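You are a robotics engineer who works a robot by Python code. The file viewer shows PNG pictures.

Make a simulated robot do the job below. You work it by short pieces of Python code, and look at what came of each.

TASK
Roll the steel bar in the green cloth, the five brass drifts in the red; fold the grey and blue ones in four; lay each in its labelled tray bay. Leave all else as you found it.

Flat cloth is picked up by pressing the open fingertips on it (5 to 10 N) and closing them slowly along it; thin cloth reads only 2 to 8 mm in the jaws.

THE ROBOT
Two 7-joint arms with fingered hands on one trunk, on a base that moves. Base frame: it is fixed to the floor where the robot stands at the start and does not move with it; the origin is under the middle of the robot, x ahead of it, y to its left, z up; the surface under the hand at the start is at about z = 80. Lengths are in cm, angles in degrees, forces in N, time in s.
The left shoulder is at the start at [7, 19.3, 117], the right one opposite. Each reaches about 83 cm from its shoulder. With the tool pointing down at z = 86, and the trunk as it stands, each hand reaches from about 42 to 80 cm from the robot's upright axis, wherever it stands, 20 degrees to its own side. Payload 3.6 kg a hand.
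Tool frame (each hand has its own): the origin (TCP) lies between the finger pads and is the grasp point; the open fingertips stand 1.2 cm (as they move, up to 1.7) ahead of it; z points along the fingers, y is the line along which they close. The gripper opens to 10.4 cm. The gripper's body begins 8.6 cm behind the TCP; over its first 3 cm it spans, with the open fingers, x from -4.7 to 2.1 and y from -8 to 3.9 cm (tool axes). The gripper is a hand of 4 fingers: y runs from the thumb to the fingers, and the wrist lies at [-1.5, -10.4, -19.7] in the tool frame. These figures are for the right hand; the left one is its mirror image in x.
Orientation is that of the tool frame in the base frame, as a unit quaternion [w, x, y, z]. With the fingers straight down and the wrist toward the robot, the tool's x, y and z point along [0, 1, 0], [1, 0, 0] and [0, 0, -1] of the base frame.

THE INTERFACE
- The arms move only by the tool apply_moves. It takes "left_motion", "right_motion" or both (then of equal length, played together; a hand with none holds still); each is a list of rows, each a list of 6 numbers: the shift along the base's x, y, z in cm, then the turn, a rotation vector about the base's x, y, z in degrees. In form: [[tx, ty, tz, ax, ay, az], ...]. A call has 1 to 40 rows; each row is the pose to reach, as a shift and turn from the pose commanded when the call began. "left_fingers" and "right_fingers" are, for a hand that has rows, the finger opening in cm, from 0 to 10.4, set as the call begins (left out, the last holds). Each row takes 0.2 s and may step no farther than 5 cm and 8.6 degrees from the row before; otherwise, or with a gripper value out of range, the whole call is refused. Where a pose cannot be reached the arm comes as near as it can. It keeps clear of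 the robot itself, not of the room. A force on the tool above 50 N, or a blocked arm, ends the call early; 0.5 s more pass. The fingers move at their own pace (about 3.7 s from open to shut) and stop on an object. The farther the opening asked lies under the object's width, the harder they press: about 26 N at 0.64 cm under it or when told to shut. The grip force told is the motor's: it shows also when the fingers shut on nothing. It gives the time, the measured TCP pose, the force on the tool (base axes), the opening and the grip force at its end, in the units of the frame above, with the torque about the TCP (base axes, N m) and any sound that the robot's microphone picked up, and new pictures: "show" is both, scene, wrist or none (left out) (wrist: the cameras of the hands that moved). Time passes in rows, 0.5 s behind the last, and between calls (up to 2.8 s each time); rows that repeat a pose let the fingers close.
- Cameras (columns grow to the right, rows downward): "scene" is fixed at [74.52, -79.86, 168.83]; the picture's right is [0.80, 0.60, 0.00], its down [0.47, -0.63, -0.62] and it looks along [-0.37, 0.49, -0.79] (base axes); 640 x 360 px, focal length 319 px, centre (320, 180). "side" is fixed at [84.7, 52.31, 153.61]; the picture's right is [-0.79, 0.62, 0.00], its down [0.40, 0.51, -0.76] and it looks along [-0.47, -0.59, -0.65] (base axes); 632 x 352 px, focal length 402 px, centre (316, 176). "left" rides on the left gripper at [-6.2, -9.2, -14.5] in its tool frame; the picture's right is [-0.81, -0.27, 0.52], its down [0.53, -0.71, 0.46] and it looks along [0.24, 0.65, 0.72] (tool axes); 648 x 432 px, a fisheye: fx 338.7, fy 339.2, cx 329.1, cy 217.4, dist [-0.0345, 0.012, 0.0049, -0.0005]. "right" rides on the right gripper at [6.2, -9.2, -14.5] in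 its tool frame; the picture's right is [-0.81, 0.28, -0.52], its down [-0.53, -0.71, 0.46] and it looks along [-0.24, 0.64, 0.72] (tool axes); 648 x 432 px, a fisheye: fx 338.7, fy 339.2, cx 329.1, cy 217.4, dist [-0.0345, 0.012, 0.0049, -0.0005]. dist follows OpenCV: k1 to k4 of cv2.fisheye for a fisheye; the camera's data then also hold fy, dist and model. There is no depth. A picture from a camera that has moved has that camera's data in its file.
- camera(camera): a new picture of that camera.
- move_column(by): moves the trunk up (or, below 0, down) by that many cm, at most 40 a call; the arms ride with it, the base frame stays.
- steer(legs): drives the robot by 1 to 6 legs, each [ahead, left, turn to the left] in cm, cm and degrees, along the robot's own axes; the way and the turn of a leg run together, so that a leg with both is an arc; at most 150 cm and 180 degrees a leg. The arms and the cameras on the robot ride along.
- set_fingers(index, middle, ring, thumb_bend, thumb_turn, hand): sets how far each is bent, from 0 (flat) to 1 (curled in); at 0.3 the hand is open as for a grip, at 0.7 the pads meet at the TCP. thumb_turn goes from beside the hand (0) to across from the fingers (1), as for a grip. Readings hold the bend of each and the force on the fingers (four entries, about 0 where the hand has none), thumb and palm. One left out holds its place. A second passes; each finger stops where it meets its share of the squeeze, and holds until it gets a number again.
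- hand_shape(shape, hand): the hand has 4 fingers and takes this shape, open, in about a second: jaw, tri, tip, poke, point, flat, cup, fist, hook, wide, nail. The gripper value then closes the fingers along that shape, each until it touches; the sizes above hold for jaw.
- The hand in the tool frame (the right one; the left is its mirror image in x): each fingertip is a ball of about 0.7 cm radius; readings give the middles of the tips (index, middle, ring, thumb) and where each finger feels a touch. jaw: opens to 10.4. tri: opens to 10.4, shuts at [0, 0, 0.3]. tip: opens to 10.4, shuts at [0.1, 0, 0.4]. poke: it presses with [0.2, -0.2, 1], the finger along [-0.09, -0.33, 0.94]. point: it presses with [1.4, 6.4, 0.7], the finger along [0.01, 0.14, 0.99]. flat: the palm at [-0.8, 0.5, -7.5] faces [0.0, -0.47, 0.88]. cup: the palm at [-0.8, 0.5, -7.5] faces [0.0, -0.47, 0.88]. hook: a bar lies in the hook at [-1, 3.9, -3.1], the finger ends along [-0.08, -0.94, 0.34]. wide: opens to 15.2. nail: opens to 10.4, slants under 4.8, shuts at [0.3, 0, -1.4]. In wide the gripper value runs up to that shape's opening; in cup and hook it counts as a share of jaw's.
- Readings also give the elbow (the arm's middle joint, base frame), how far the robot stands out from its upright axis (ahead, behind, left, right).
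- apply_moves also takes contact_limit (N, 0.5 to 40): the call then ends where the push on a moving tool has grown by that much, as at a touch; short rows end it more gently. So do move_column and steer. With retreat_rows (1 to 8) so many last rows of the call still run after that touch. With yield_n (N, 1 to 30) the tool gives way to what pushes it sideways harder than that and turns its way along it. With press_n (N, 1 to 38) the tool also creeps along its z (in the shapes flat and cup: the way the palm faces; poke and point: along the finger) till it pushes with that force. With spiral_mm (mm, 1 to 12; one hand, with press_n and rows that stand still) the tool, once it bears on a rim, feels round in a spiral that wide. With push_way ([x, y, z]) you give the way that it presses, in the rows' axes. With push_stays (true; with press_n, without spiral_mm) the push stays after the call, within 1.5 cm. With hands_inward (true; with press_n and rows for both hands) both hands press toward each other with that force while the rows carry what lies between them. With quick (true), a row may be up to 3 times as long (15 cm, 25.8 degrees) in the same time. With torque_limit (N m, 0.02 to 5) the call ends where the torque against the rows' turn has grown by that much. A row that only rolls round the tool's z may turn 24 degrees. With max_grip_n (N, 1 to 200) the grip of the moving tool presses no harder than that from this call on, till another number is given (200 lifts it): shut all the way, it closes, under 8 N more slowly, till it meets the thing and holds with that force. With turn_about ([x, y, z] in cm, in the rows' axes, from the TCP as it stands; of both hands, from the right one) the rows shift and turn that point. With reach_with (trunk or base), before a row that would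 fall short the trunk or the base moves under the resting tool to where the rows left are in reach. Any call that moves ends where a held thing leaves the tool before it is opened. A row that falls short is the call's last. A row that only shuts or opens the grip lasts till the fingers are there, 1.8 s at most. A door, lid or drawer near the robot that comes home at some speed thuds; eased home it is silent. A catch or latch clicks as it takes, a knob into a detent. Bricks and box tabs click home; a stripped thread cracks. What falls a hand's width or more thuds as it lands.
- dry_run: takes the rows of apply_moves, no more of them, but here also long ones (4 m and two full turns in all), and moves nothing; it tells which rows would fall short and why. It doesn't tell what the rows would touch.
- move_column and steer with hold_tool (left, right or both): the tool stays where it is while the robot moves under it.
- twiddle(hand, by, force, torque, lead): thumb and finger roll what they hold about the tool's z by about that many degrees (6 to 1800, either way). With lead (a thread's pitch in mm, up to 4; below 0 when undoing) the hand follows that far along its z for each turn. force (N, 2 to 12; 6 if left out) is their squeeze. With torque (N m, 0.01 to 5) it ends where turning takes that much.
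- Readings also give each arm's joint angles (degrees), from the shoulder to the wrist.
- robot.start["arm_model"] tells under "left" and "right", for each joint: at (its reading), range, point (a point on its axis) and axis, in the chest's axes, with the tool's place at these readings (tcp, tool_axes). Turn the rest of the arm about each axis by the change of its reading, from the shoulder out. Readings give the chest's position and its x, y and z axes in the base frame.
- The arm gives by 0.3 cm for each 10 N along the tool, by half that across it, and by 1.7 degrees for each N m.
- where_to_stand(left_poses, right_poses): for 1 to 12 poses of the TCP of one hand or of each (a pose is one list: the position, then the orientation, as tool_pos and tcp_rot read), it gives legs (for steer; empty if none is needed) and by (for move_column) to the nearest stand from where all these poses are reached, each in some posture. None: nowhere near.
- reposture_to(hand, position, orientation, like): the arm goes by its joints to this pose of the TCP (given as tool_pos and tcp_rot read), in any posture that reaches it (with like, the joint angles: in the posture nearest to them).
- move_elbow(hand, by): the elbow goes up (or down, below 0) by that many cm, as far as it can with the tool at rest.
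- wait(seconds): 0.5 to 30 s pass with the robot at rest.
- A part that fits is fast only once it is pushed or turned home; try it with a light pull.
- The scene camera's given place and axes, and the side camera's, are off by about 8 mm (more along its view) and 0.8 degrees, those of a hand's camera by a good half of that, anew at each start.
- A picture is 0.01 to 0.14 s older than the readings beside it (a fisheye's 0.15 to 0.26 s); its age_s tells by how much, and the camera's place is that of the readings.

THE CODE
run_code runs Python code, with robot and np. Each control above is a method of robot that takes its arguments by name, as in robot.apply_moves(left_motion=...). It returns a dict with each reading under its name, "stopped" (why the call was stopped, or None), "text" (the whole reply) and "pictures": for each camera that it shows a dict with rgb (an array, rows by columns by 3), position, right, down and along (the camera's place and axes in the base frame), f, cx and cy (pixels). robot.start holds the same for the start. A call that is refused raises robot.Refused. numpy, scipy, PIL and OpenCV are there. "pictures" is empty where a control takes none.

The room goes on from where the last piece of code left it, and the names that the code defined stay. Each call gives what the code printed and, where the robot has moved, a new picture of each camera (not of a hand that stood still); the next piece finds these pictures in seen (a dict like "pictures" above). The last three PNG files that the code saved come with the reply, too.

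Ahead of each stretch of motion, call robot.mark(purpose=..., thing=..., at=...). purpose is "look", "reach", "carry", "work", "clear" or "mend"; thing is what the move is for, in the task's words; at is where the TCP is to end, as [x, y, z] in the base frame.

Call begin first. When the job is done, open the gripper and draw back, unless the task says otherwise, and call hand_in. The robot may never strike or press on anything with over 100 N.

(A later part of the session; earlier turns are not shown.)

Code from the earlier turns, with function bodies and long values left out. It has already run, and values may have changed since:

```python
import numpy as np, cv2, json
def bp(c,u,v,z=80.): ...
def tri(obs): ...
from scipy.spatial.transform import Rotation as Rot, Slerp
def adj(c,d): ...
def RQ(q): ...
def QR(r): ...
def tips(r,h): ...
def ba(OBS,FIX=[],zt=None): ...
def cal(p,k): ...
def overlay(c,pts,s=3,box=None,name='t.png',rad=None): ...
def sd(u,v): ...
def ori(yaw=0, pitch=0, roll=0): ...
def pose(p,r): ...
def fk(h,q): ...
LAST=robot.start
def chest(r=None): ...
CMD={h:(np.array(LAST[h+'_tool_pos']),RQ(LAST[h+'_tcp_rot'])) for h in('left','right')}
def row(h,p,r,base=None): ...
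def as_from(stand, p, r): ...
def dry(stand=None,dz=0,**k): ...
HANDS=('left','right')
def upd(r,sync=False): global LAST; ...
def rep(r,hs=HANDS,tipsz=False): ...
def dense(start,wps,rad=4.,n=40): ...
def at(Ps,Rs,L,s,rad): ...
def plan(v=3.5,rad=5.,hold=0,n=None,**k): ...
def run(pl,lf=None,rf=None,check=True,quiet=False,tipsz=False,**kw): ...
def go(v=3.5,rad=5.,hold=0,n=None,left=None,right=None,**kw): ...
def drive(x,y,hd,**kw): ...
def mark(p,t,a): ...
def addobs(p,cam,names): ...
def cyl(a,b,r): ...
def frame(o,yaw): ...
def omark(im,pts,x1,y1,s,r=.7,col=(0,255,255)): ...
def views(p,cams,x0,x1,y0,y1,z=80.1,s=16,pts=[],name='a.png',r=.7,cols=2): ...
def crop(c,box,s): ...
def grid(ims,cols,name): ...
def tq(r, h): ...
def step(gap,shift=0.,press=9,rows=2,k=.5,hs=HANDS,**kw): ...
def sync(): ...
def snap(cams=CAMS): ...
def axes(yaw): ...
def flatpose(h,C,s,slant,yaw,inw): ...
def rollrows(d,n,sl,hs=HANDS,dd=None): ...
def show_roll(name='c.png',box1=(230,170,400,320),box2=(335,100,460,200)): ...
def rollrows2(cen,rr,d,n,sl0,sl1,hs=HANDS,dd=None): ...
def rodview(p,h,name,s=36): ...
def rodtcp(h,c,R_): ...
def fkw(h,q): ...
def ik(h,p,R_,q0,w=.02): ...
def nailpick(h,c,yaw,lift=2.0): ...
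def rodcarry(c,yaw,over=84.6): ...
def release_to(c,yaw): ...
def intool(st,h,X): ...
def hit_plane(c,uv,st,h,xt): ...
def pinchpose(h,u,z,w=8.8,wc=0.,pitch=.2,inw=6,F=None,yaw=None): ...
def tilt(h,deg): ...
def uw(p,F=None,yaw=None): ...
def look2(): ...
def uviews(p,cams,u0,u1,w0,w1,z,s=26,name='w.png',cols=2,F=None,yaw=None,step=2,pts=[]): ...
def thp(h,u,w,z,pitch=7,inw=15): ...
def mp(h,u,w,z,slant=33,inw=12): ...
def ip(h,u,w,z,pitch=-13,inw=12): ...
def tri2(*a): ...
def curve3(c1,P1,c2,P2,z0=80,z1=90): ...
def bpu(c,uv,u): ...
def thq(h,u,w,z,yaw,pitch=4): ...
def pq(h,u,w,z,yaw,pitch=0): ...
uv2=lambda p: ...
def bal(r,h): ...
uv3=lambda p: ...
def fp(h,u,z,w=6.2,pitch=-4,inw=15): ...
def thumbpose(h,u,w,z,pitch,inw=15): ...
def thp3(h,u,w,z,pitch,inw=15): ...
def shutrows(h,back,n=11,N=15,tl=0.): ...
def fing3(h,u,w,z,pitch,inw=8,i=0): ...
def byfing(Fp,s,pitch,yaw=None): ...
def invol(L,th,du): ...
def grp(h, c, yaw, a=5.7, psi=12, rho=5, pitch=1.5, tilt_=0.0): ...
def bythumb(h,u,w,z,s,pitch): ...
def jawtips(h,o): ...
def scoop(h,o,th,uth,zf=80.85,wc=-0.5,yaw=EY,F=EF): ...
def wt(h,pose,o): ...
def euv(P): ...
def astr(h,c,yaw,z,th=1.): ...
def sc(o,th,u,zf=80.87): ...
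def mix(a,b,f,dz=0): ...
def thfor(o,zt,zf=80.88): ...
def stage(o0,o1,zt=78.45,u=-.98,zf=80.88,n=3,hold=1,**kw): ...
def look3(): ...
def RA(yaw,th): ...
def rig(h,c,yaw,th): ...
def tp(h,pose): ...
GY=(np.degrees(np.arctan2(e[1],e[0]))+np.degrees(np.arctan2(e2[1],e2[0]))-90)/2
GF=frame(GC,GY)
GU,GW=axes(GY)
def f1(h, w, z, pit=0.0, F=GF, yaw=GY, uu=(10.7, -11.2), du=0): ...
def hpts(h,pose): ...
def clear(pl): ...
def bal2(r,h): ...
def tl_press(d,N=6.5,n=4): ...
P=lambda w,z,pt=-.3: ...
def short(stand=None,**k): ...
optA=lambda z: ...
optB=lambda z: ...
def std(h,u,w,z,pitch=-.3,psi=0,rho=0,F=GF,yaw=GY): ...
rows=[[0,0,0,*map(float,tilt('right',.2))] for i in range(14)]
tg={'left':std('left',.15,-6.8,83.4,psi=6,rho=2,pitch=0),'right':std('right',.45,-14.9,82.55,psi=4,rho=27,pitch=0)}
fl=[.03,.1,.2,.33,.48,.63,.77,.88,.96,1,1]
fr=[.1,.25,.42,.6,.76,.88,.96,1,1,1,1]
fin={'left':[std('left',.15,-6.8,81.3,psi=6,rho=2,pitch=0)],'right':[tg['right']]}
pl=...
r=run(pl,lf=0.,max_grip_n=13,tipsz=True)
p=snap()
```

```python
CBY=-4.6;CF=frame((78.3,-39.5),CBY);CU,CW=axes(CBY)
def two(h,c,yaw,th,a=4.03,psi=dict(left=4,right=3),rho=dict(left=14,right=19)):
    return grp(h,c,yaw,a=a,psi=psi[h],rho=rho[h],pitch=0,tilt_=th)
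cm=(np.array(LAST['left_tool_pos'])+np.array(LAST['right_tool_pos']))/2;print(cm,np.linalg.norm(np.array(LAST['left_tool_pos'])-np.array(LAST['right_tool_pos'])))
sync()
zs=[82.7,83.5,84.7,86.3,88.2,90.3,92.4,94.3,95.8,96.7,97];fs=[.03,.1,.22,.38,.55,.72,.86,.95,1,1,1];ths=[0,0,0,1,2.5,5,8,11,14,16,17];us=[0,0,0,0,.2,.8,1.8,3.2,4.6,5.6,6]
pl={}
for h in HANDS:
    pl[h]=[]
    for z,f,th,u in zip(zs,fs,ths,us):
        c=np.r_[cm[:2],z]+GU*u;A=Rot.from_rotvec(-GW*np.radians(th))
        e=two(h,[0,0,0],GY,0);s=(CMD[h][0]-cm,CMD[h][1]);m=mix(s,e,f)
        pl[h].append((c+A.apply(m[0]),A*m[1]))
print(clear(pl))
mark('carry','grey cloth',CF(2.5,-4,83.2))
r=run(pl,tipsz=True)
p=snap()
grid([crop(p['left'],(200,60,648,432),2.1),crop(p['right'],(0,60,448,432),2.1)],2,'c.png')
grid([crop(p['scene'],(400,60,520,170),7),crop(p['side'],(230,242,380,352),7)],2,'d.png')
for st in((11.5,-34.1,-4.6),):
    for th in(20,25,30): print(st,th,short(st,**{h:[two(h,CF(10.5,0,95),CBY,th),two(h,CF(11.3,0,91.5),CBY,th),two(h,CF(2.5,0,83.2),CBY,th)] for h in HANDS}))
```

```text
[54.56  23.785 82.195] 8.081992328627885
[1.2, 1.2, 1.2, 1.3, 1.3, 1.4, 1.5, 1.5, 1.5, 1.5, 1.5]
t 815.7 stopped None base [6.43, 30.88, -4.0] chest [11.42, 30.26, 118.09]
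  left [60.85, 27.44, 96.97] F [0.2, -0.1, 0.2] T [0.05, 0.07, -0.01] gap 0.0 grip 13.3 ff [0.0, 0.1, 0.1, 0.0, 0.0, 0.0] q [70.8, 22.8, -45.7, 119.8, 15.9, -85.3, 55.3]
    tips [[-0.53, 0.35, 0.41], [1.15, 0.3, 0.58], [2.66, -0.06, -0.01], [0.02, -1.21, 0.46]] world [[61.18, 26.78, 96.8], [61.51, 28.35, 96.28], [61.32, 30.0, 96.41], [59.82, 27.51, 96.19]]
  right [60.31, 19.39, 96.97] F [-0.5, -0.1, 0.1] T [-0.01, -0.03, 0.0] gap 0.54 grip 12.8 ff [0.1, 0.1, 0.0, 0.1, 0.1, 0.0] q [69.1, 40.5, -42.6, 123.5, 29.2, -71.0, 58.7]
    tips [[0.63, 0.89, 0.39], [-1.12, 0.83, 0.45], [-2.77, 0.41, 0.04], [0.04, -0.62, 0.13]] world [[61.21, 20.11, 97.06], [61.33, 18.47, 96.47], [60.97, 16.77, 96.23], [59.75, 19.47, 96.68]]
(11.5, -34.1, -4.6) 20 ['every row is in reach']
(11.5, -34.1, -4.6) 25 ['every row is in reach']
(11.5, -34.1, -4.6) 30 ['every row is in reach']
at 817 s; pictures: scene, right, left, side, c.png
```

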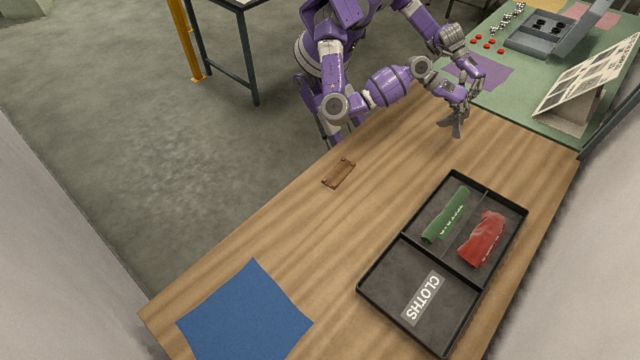

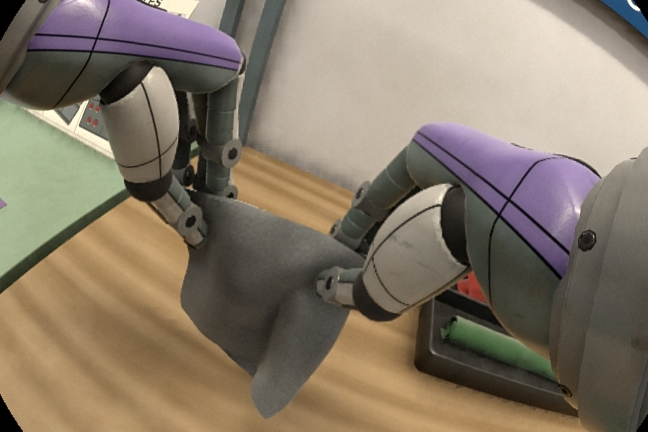

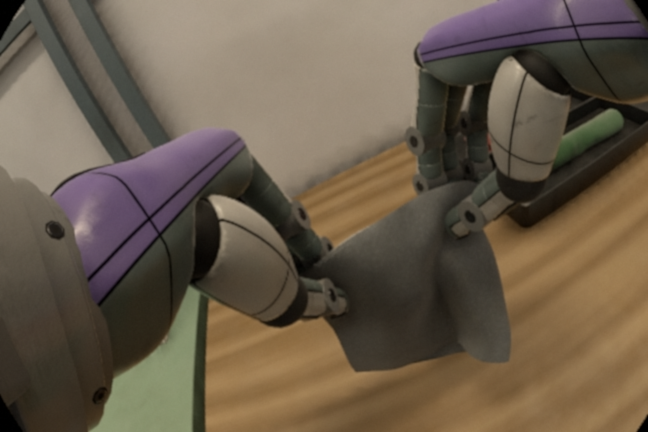

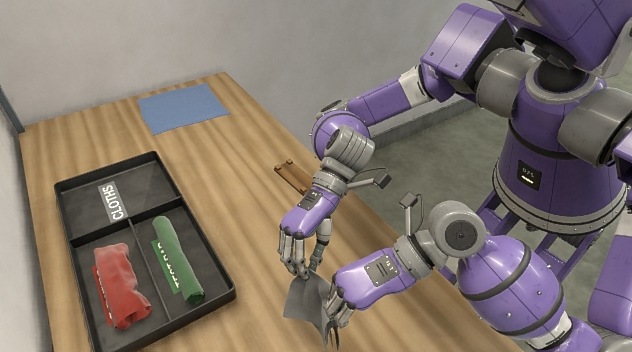

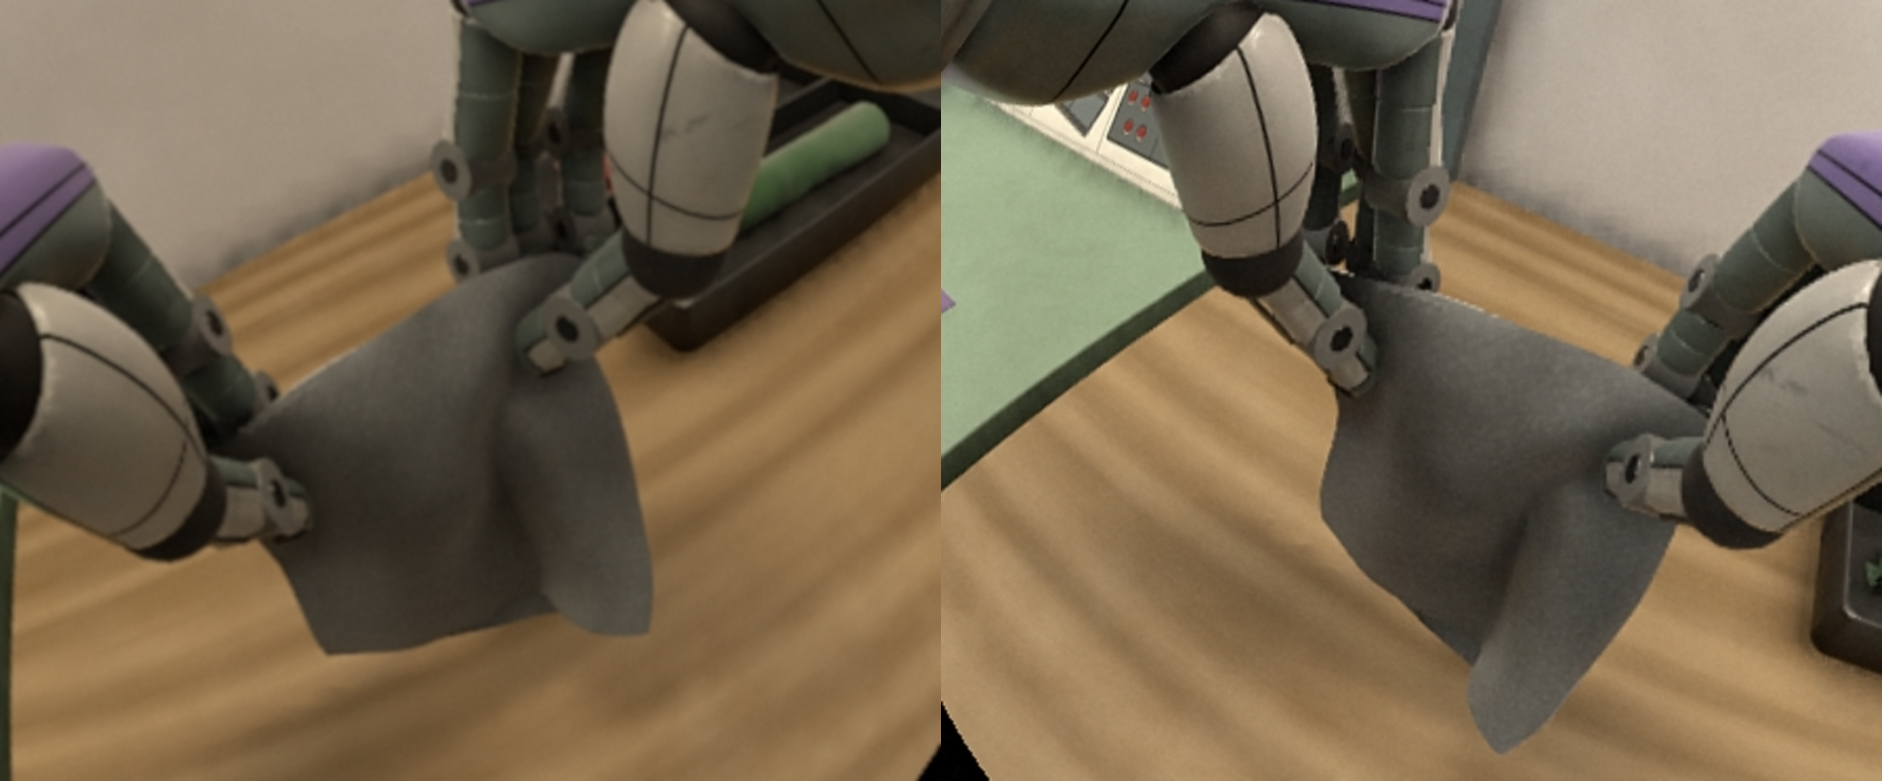

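```python
cm=(CMD['left'][0]+CMD['right'][0])/2;HF=frame(cm[:2],GY)
L,R_=cal(p,'left'),cal(p,'right')
for a,b in(((356,371),(181,305)),((509,361),(267,418)),((464,350),(254,375))):
    X,e=tri2((L,a),(R_,b));print(np.round(uw(X,HF,GY),2),e)
grid([crop(p['scene'],(420,85,490,150),12),crop(p['side'],(265,255,365,352),8)],2,'d.png')
```

```text
[-0.09  5.49 87.89] [np.float64(0.12), np.float64(0.12)]
[-5.45 -3.8  88.45] [np.float64(0.18), np.float64(0.18)]
[-2.73 -1.85 88.09] [np.float64(0.2), np.float64(0.2)]
at 817 s; pictures: d.png
```

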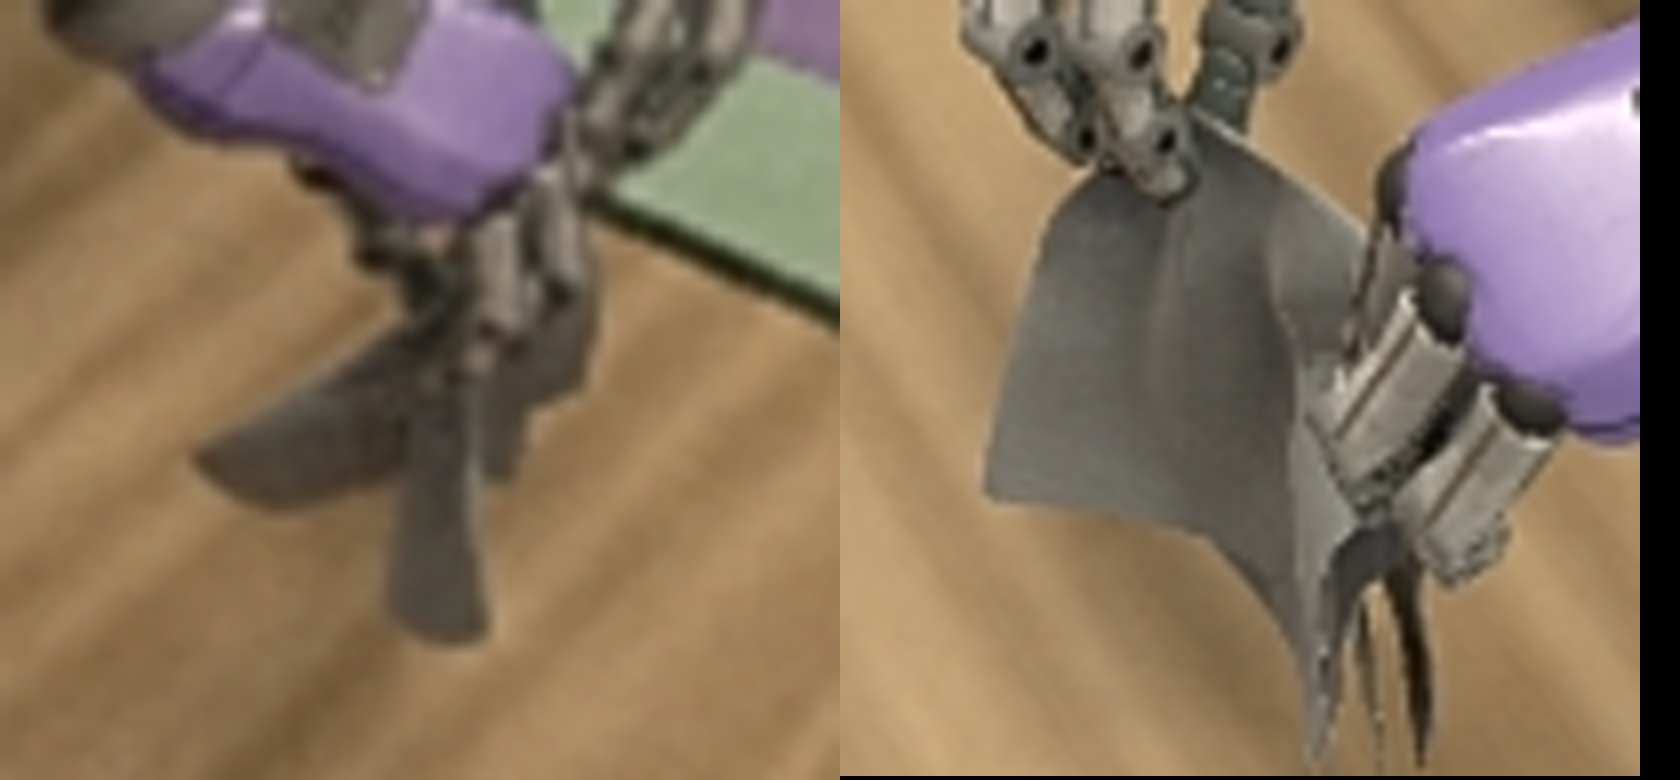

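```python
r=drive(11.3,-34.1,-4.6)
PS=dict(psi=dict(left=10,right=10),rho=dict(left=15,right=9))
cm=(CMD['left'][0]+CMD['right'][0])/2;print(uw(cm,CF,CBY))
pl=plan(4.,5,**{h:[two(h,CF(7.5,0,94.5),CBY,20,a=4.08,**PS)] for h in HANDS});print(clear(pl))
r=run(pl)
p=snap()
uviews(p,['scene','side'],-16,16,-15,15,80.6,s=26,name='w.png',F=CF,yaw=CBY)
grid([crop(p['left'],(200,60,648,432),2.1),crop(p['right'],(0,60,448,432),2.1)],2,'c.png')
```

```text
t 822.9 stopped None base [11.05, -34.68, -4.6] chest [16.6, -34.69, 118.09]
  left [66.01, -38.02, 96.98] F [0.1, -0.1, 0.0] T [0.04, 0.05, 0.0] gap 0.0 grip 12.9 ff [0.0, 0.0, 0.1, 0.0, 0.0, 0.0] q [70.8, 22.7, -45.6, 119.8, 16.0, -85.3, 55.3]
  right [65.36, -46.07, 96.95] F [-0.4, 0.0, 0.1] T [-0.01, -0.02, 0.0] gap 0.54 grip 12.8 ff [0.0, 0.0, 0.0, 0.0, 0.0, 0.0] q [69.1, 40.6, -42.6, 123.5, 29.2, -71.0, 58.8]
[-12.37025929  -3.54851168  96.965     ]
[1.7, 1.6, 1.5, 1.5, 1.4, 1.4, 1.4, 1.4]
t 825.5 stopped None base [11.05, -34.7, -4.6] chest [16.58, -34.75, 118.1]
  left [86.06, -36.02, 94.51] F [0.2, -0.9, 0.2] T [0.07, 0.08, 0.01] gap 0.0 grip 12.7 ff [0.1, 0.0, 0.0, 0.0, 0.1, 0.1] q [87.1, 14.9, -44.4, 65.2, 34.4, -49.0, 26.0]
  right [85.42, -44.25, 94.51] F [-0.5, 0.4, 0.6] T [0.03, 0.01, 0.01] gap 0.54 grip 13.2 ff [0.0, 0.0, 0.1, 0.0, 0.0, 0.1] q [90.2, 15.9, -52.0, 66.3, 30.0, -50.6, 33.1]
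at 827 s; pictures: scene, right, left, side, w.png, c.png
```

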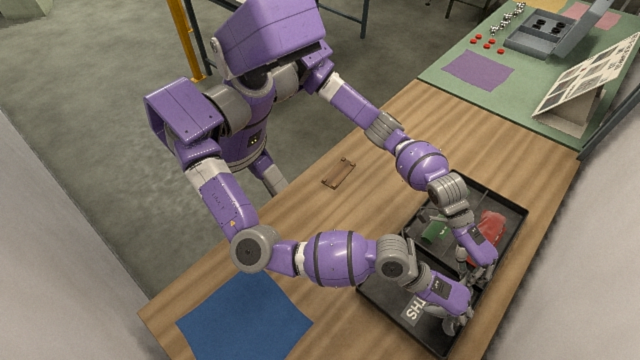

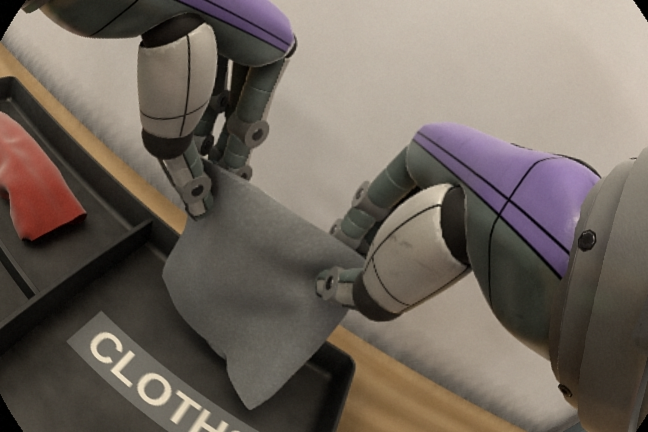

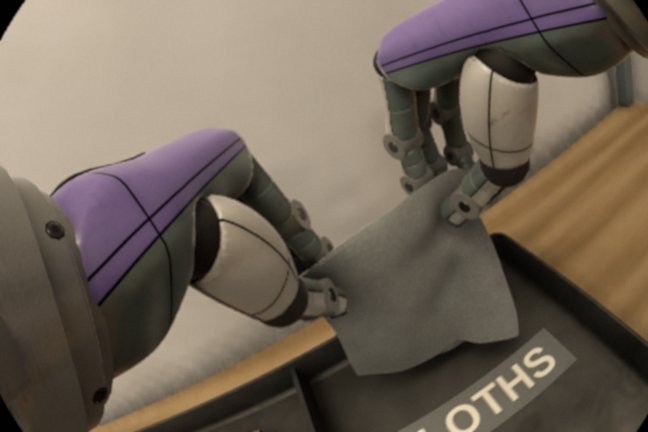

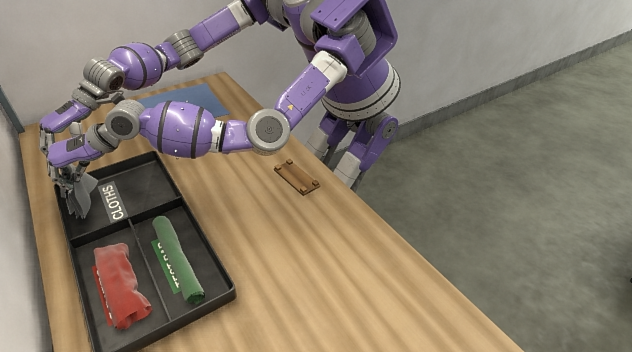

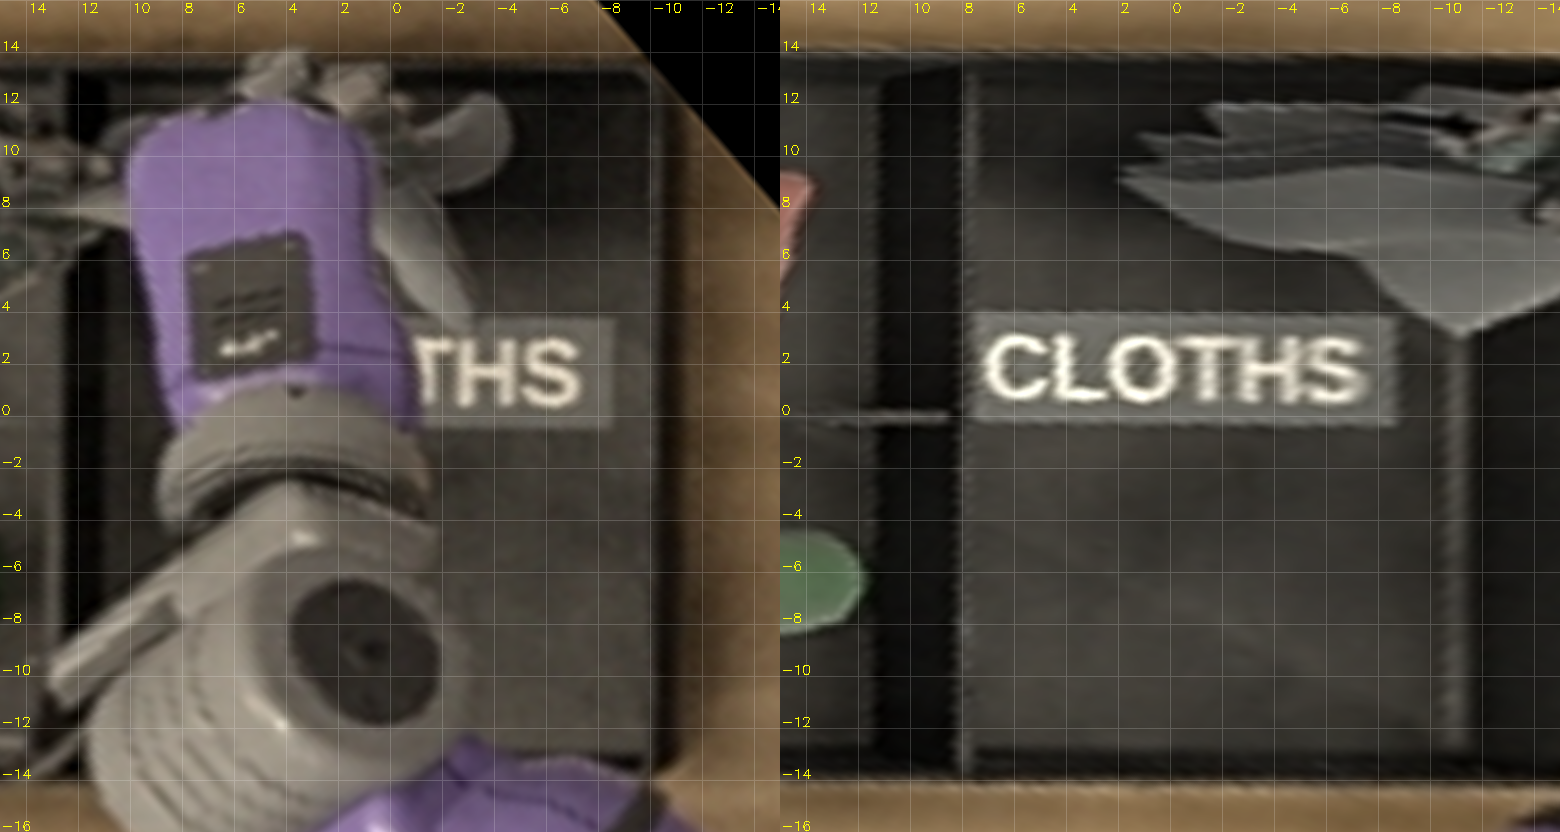

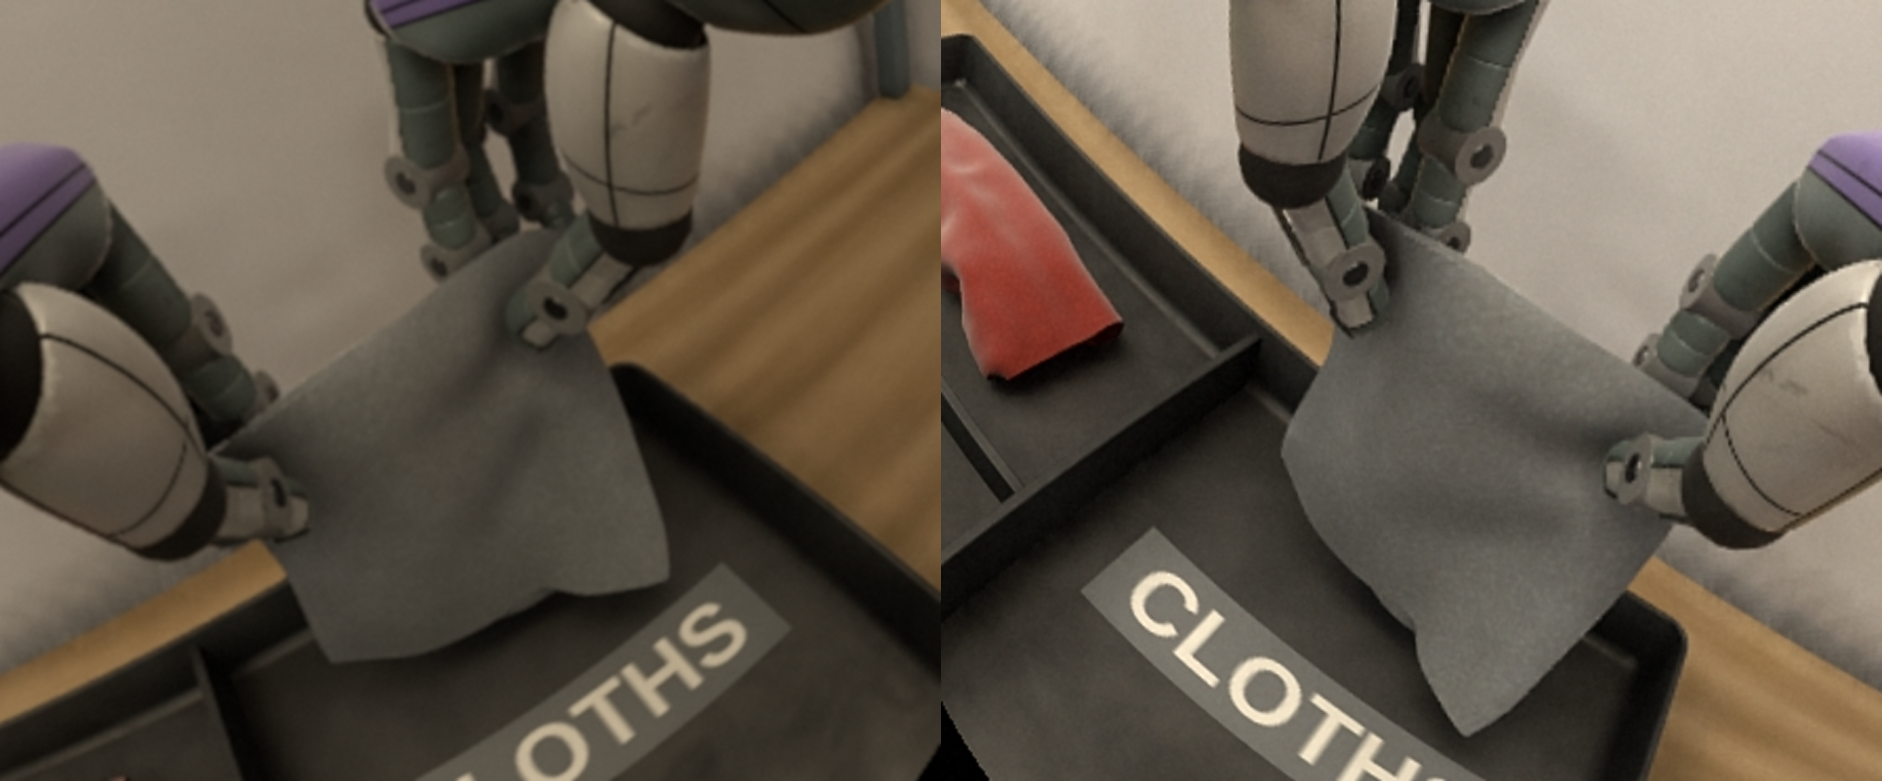

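```python
def corners(p,prs,F,yaw):
    for a,b in prs:
        X,e=tri2((cal(p,'left'),a),(cal(p,'right'),b));print(np.round(uw(X,F,yaw),2),np.round(e,2))
corners(p,[((358,375),(163,276)),((519,336),(251,410))],CF,CBY)
pl=plan(4.,5,**{h:[two(h,CF(7.0,0,91.3),CBY,45,a=4.08,**PS)] for h in HANDS});print(clear(pl))
r=run(pl)
p=snap()
grid([crop(p['left'],(200,60,648,432),2.1),crop(p['right'],(0,60,448,432),2.1)],2,'c.png')
grid([crop(p['scene'],(390,260,500,360),8),crop(p['side'],(40,140,150,240),8)],2,'d.png')
```

```text
[ 8.07  5.79 84.58] [0.12 0.12]
[ 2.78 -4.85 85.29] [0.19 0.19]
[1.4, 1.4, 1.4, 1.4, 1.4, 1.4]
t 828.5 stopped None base [11.05, -34.7, -4.6] chest [16.59, -34.75, 118.09]
  left [85.55, -36.03, 91.24] F [0.3, -0.4, 0.6] T [0.08, 0.14, 0.01] gap 0.0 grip 12.6 ff [0.0, 0.0, 0.1, 0.0, 0.0, 0.0] q [68.3, 14.3, -36.9, 73.4, 2.8, -22.3, 34.0]
  right [84.93, -44.15, 91.28] F [-0.3, -0.1, 0.3] T [0.01, 0.04, 0.06] gap 0.54 grip 12.7 ff [0.1, 0.0, 0.0, 0.1, 0.1, 0.0] q [70.7, 15.7, -44.3, 74.7, -13.6, -28.3, 51.8]
at 829 s; pictures: scene, right, left, side, c.png, d.png
```

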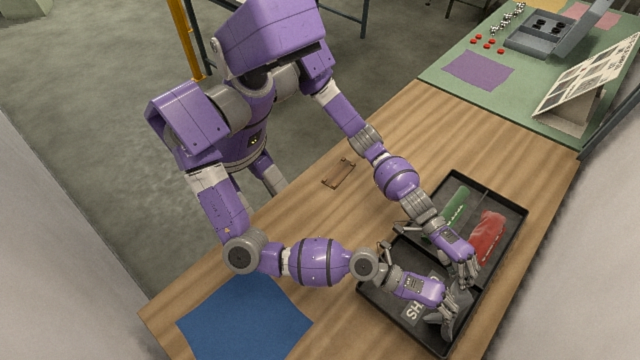

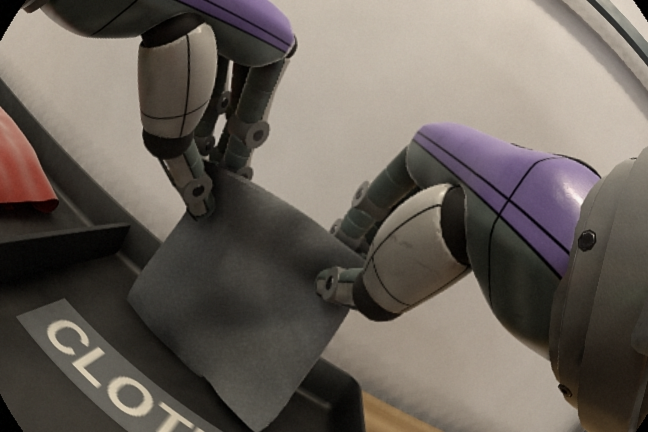

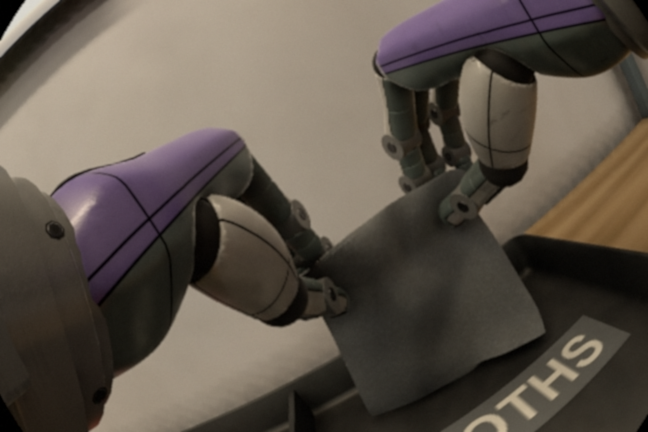

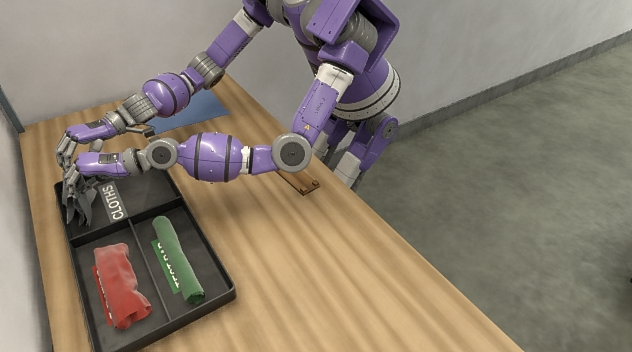

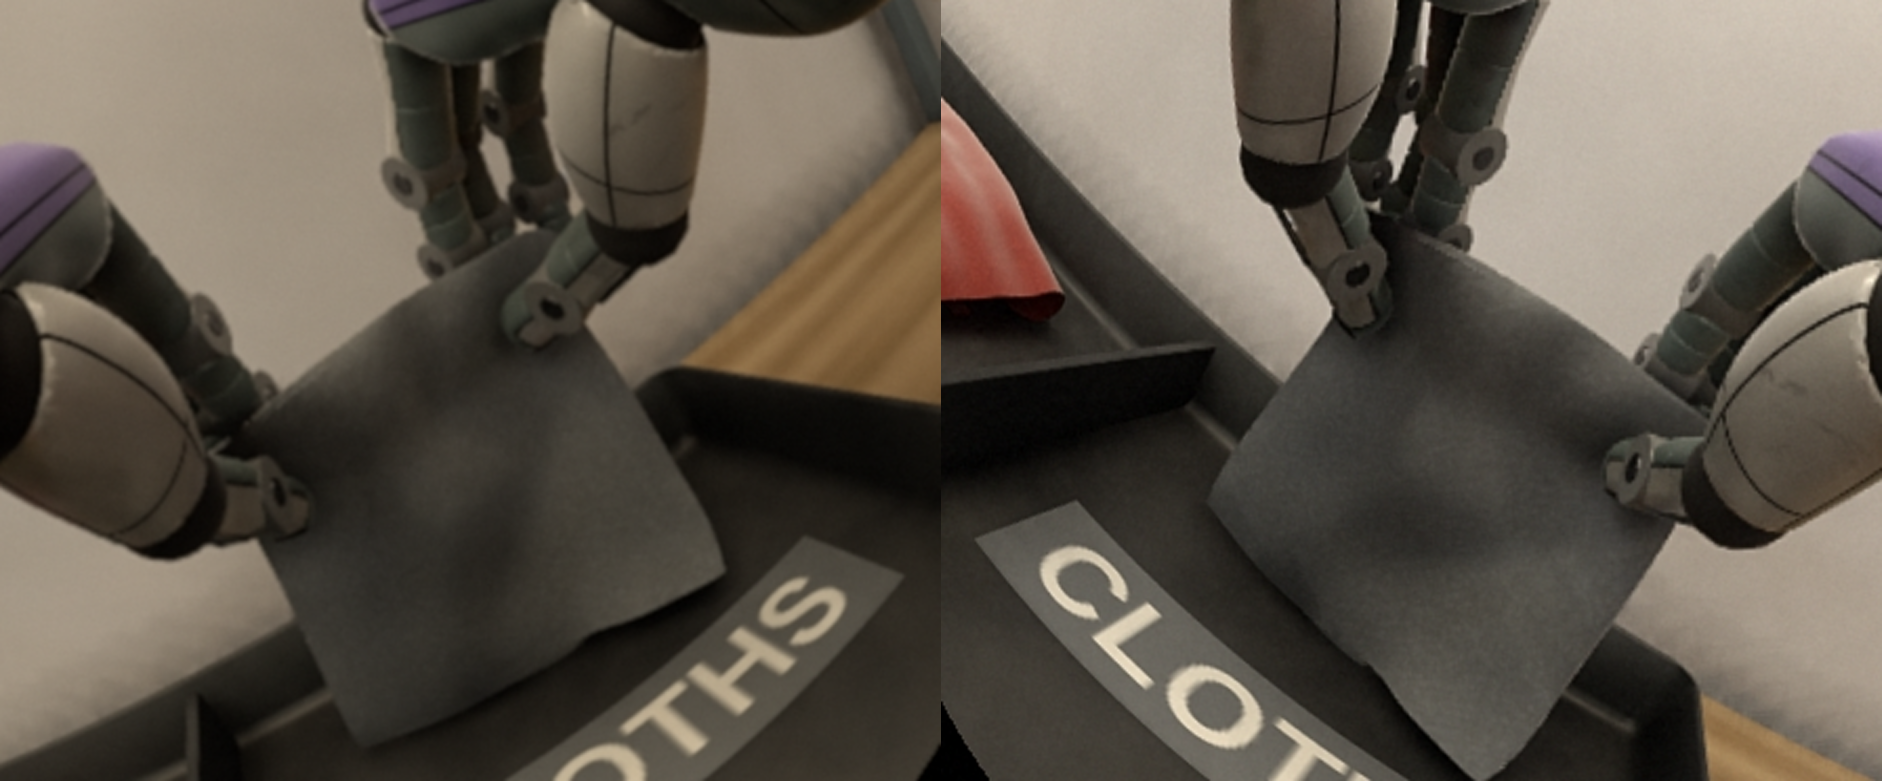

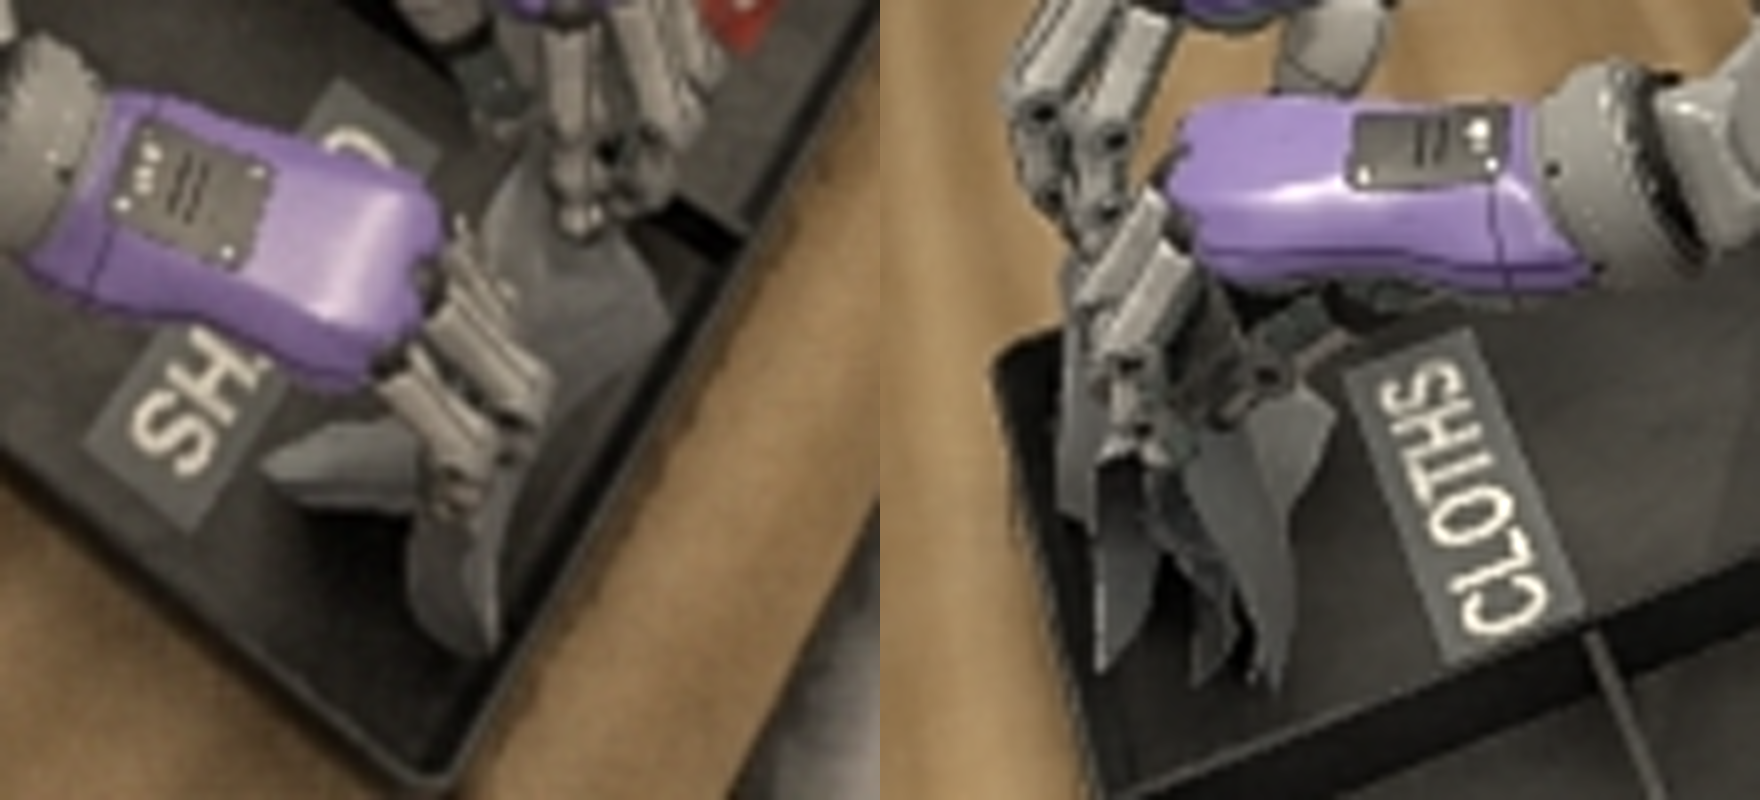

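```python
corners(p,[((374,415),(128,299)),((544,332),(257,431))],CF,CBY)
sc_=cal(p,'scene');sd=cal(p,'side')
for a,b in(((390+262/8,260+466/8),(40+(1336-880)/8,140+412/8)),((390+492/8,260+655/8),(40+(1088-880)/8,140+520/8))):
    X,e=tri2((sc_,(a[0]-.5,a[1]-.5)),(sd,(b[0]-.5,b[1]-.5)));print(np.round(uw(X,CF,CBY),2),np.round(e,2))
```

```text
[ 7.35  5.86 81.75] [0.16 0.16]
[ 3.86 -5.34 82.08] [0.19 0.19]
[ 4.35 -5.52 81.45] [0. 0.]
[12.45 -5.51 80.8 ] [0.28 0.28]
at 829 s; pictures: none, as the robot has not moved
```

```python
way=[(7.5,91.1,48),(7.8,90.7,51.5),(7.5,90.2,54),(6.6,89.8,55),(5.3,89.55,55),(3.9,89.3,54),(2.8,89.0,53)]
r=run({h:[two(h,CF(u,0,z),CBY,th,a=4.08,**PS) for u,z,th in way] for h in HANDS})
p=snap()
grid([crop(p['left'],(200,60,648,432),2.1),crop(p['right'],(0,60,448,432),2.1)],2,'c.png')
grid([crop(p['scene'],(380,250,490,360),8),crop(p['side'],(40,130,150,240),8)],2,'d.png')
```

```text
t 830.6 stopped None base [11.05, -34.7, -4.6] chest [16.59, -34.75, 118.07]
  left [81.38, -35.69, 88.95] F [0.2, -0.3, 0.3] T [0.07, 0.1, 0.0] gap 0.0 grip 12.3 ff [0.0, 0.0, 0.1, 0.0, 0.0, 0.1] q [53.9, 10.3, -26.9, 81.1, -10.3, -13.3, 31.2]
  right [80.75, -43.82, 89.02] F [-0.4, -0.1, 0.3] T [0.01, 0.04, 0.05] gap 0.54 grip 13.2 ff [0.0, 0.1, 0.0, 0.0, 0.0, 0.0] q [55.5, 11.8, -33.6, 82.1, -36.6, -20.9, 57.4]
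at 831 s; pictures: scene, right, left, side, c.png, d.png
```

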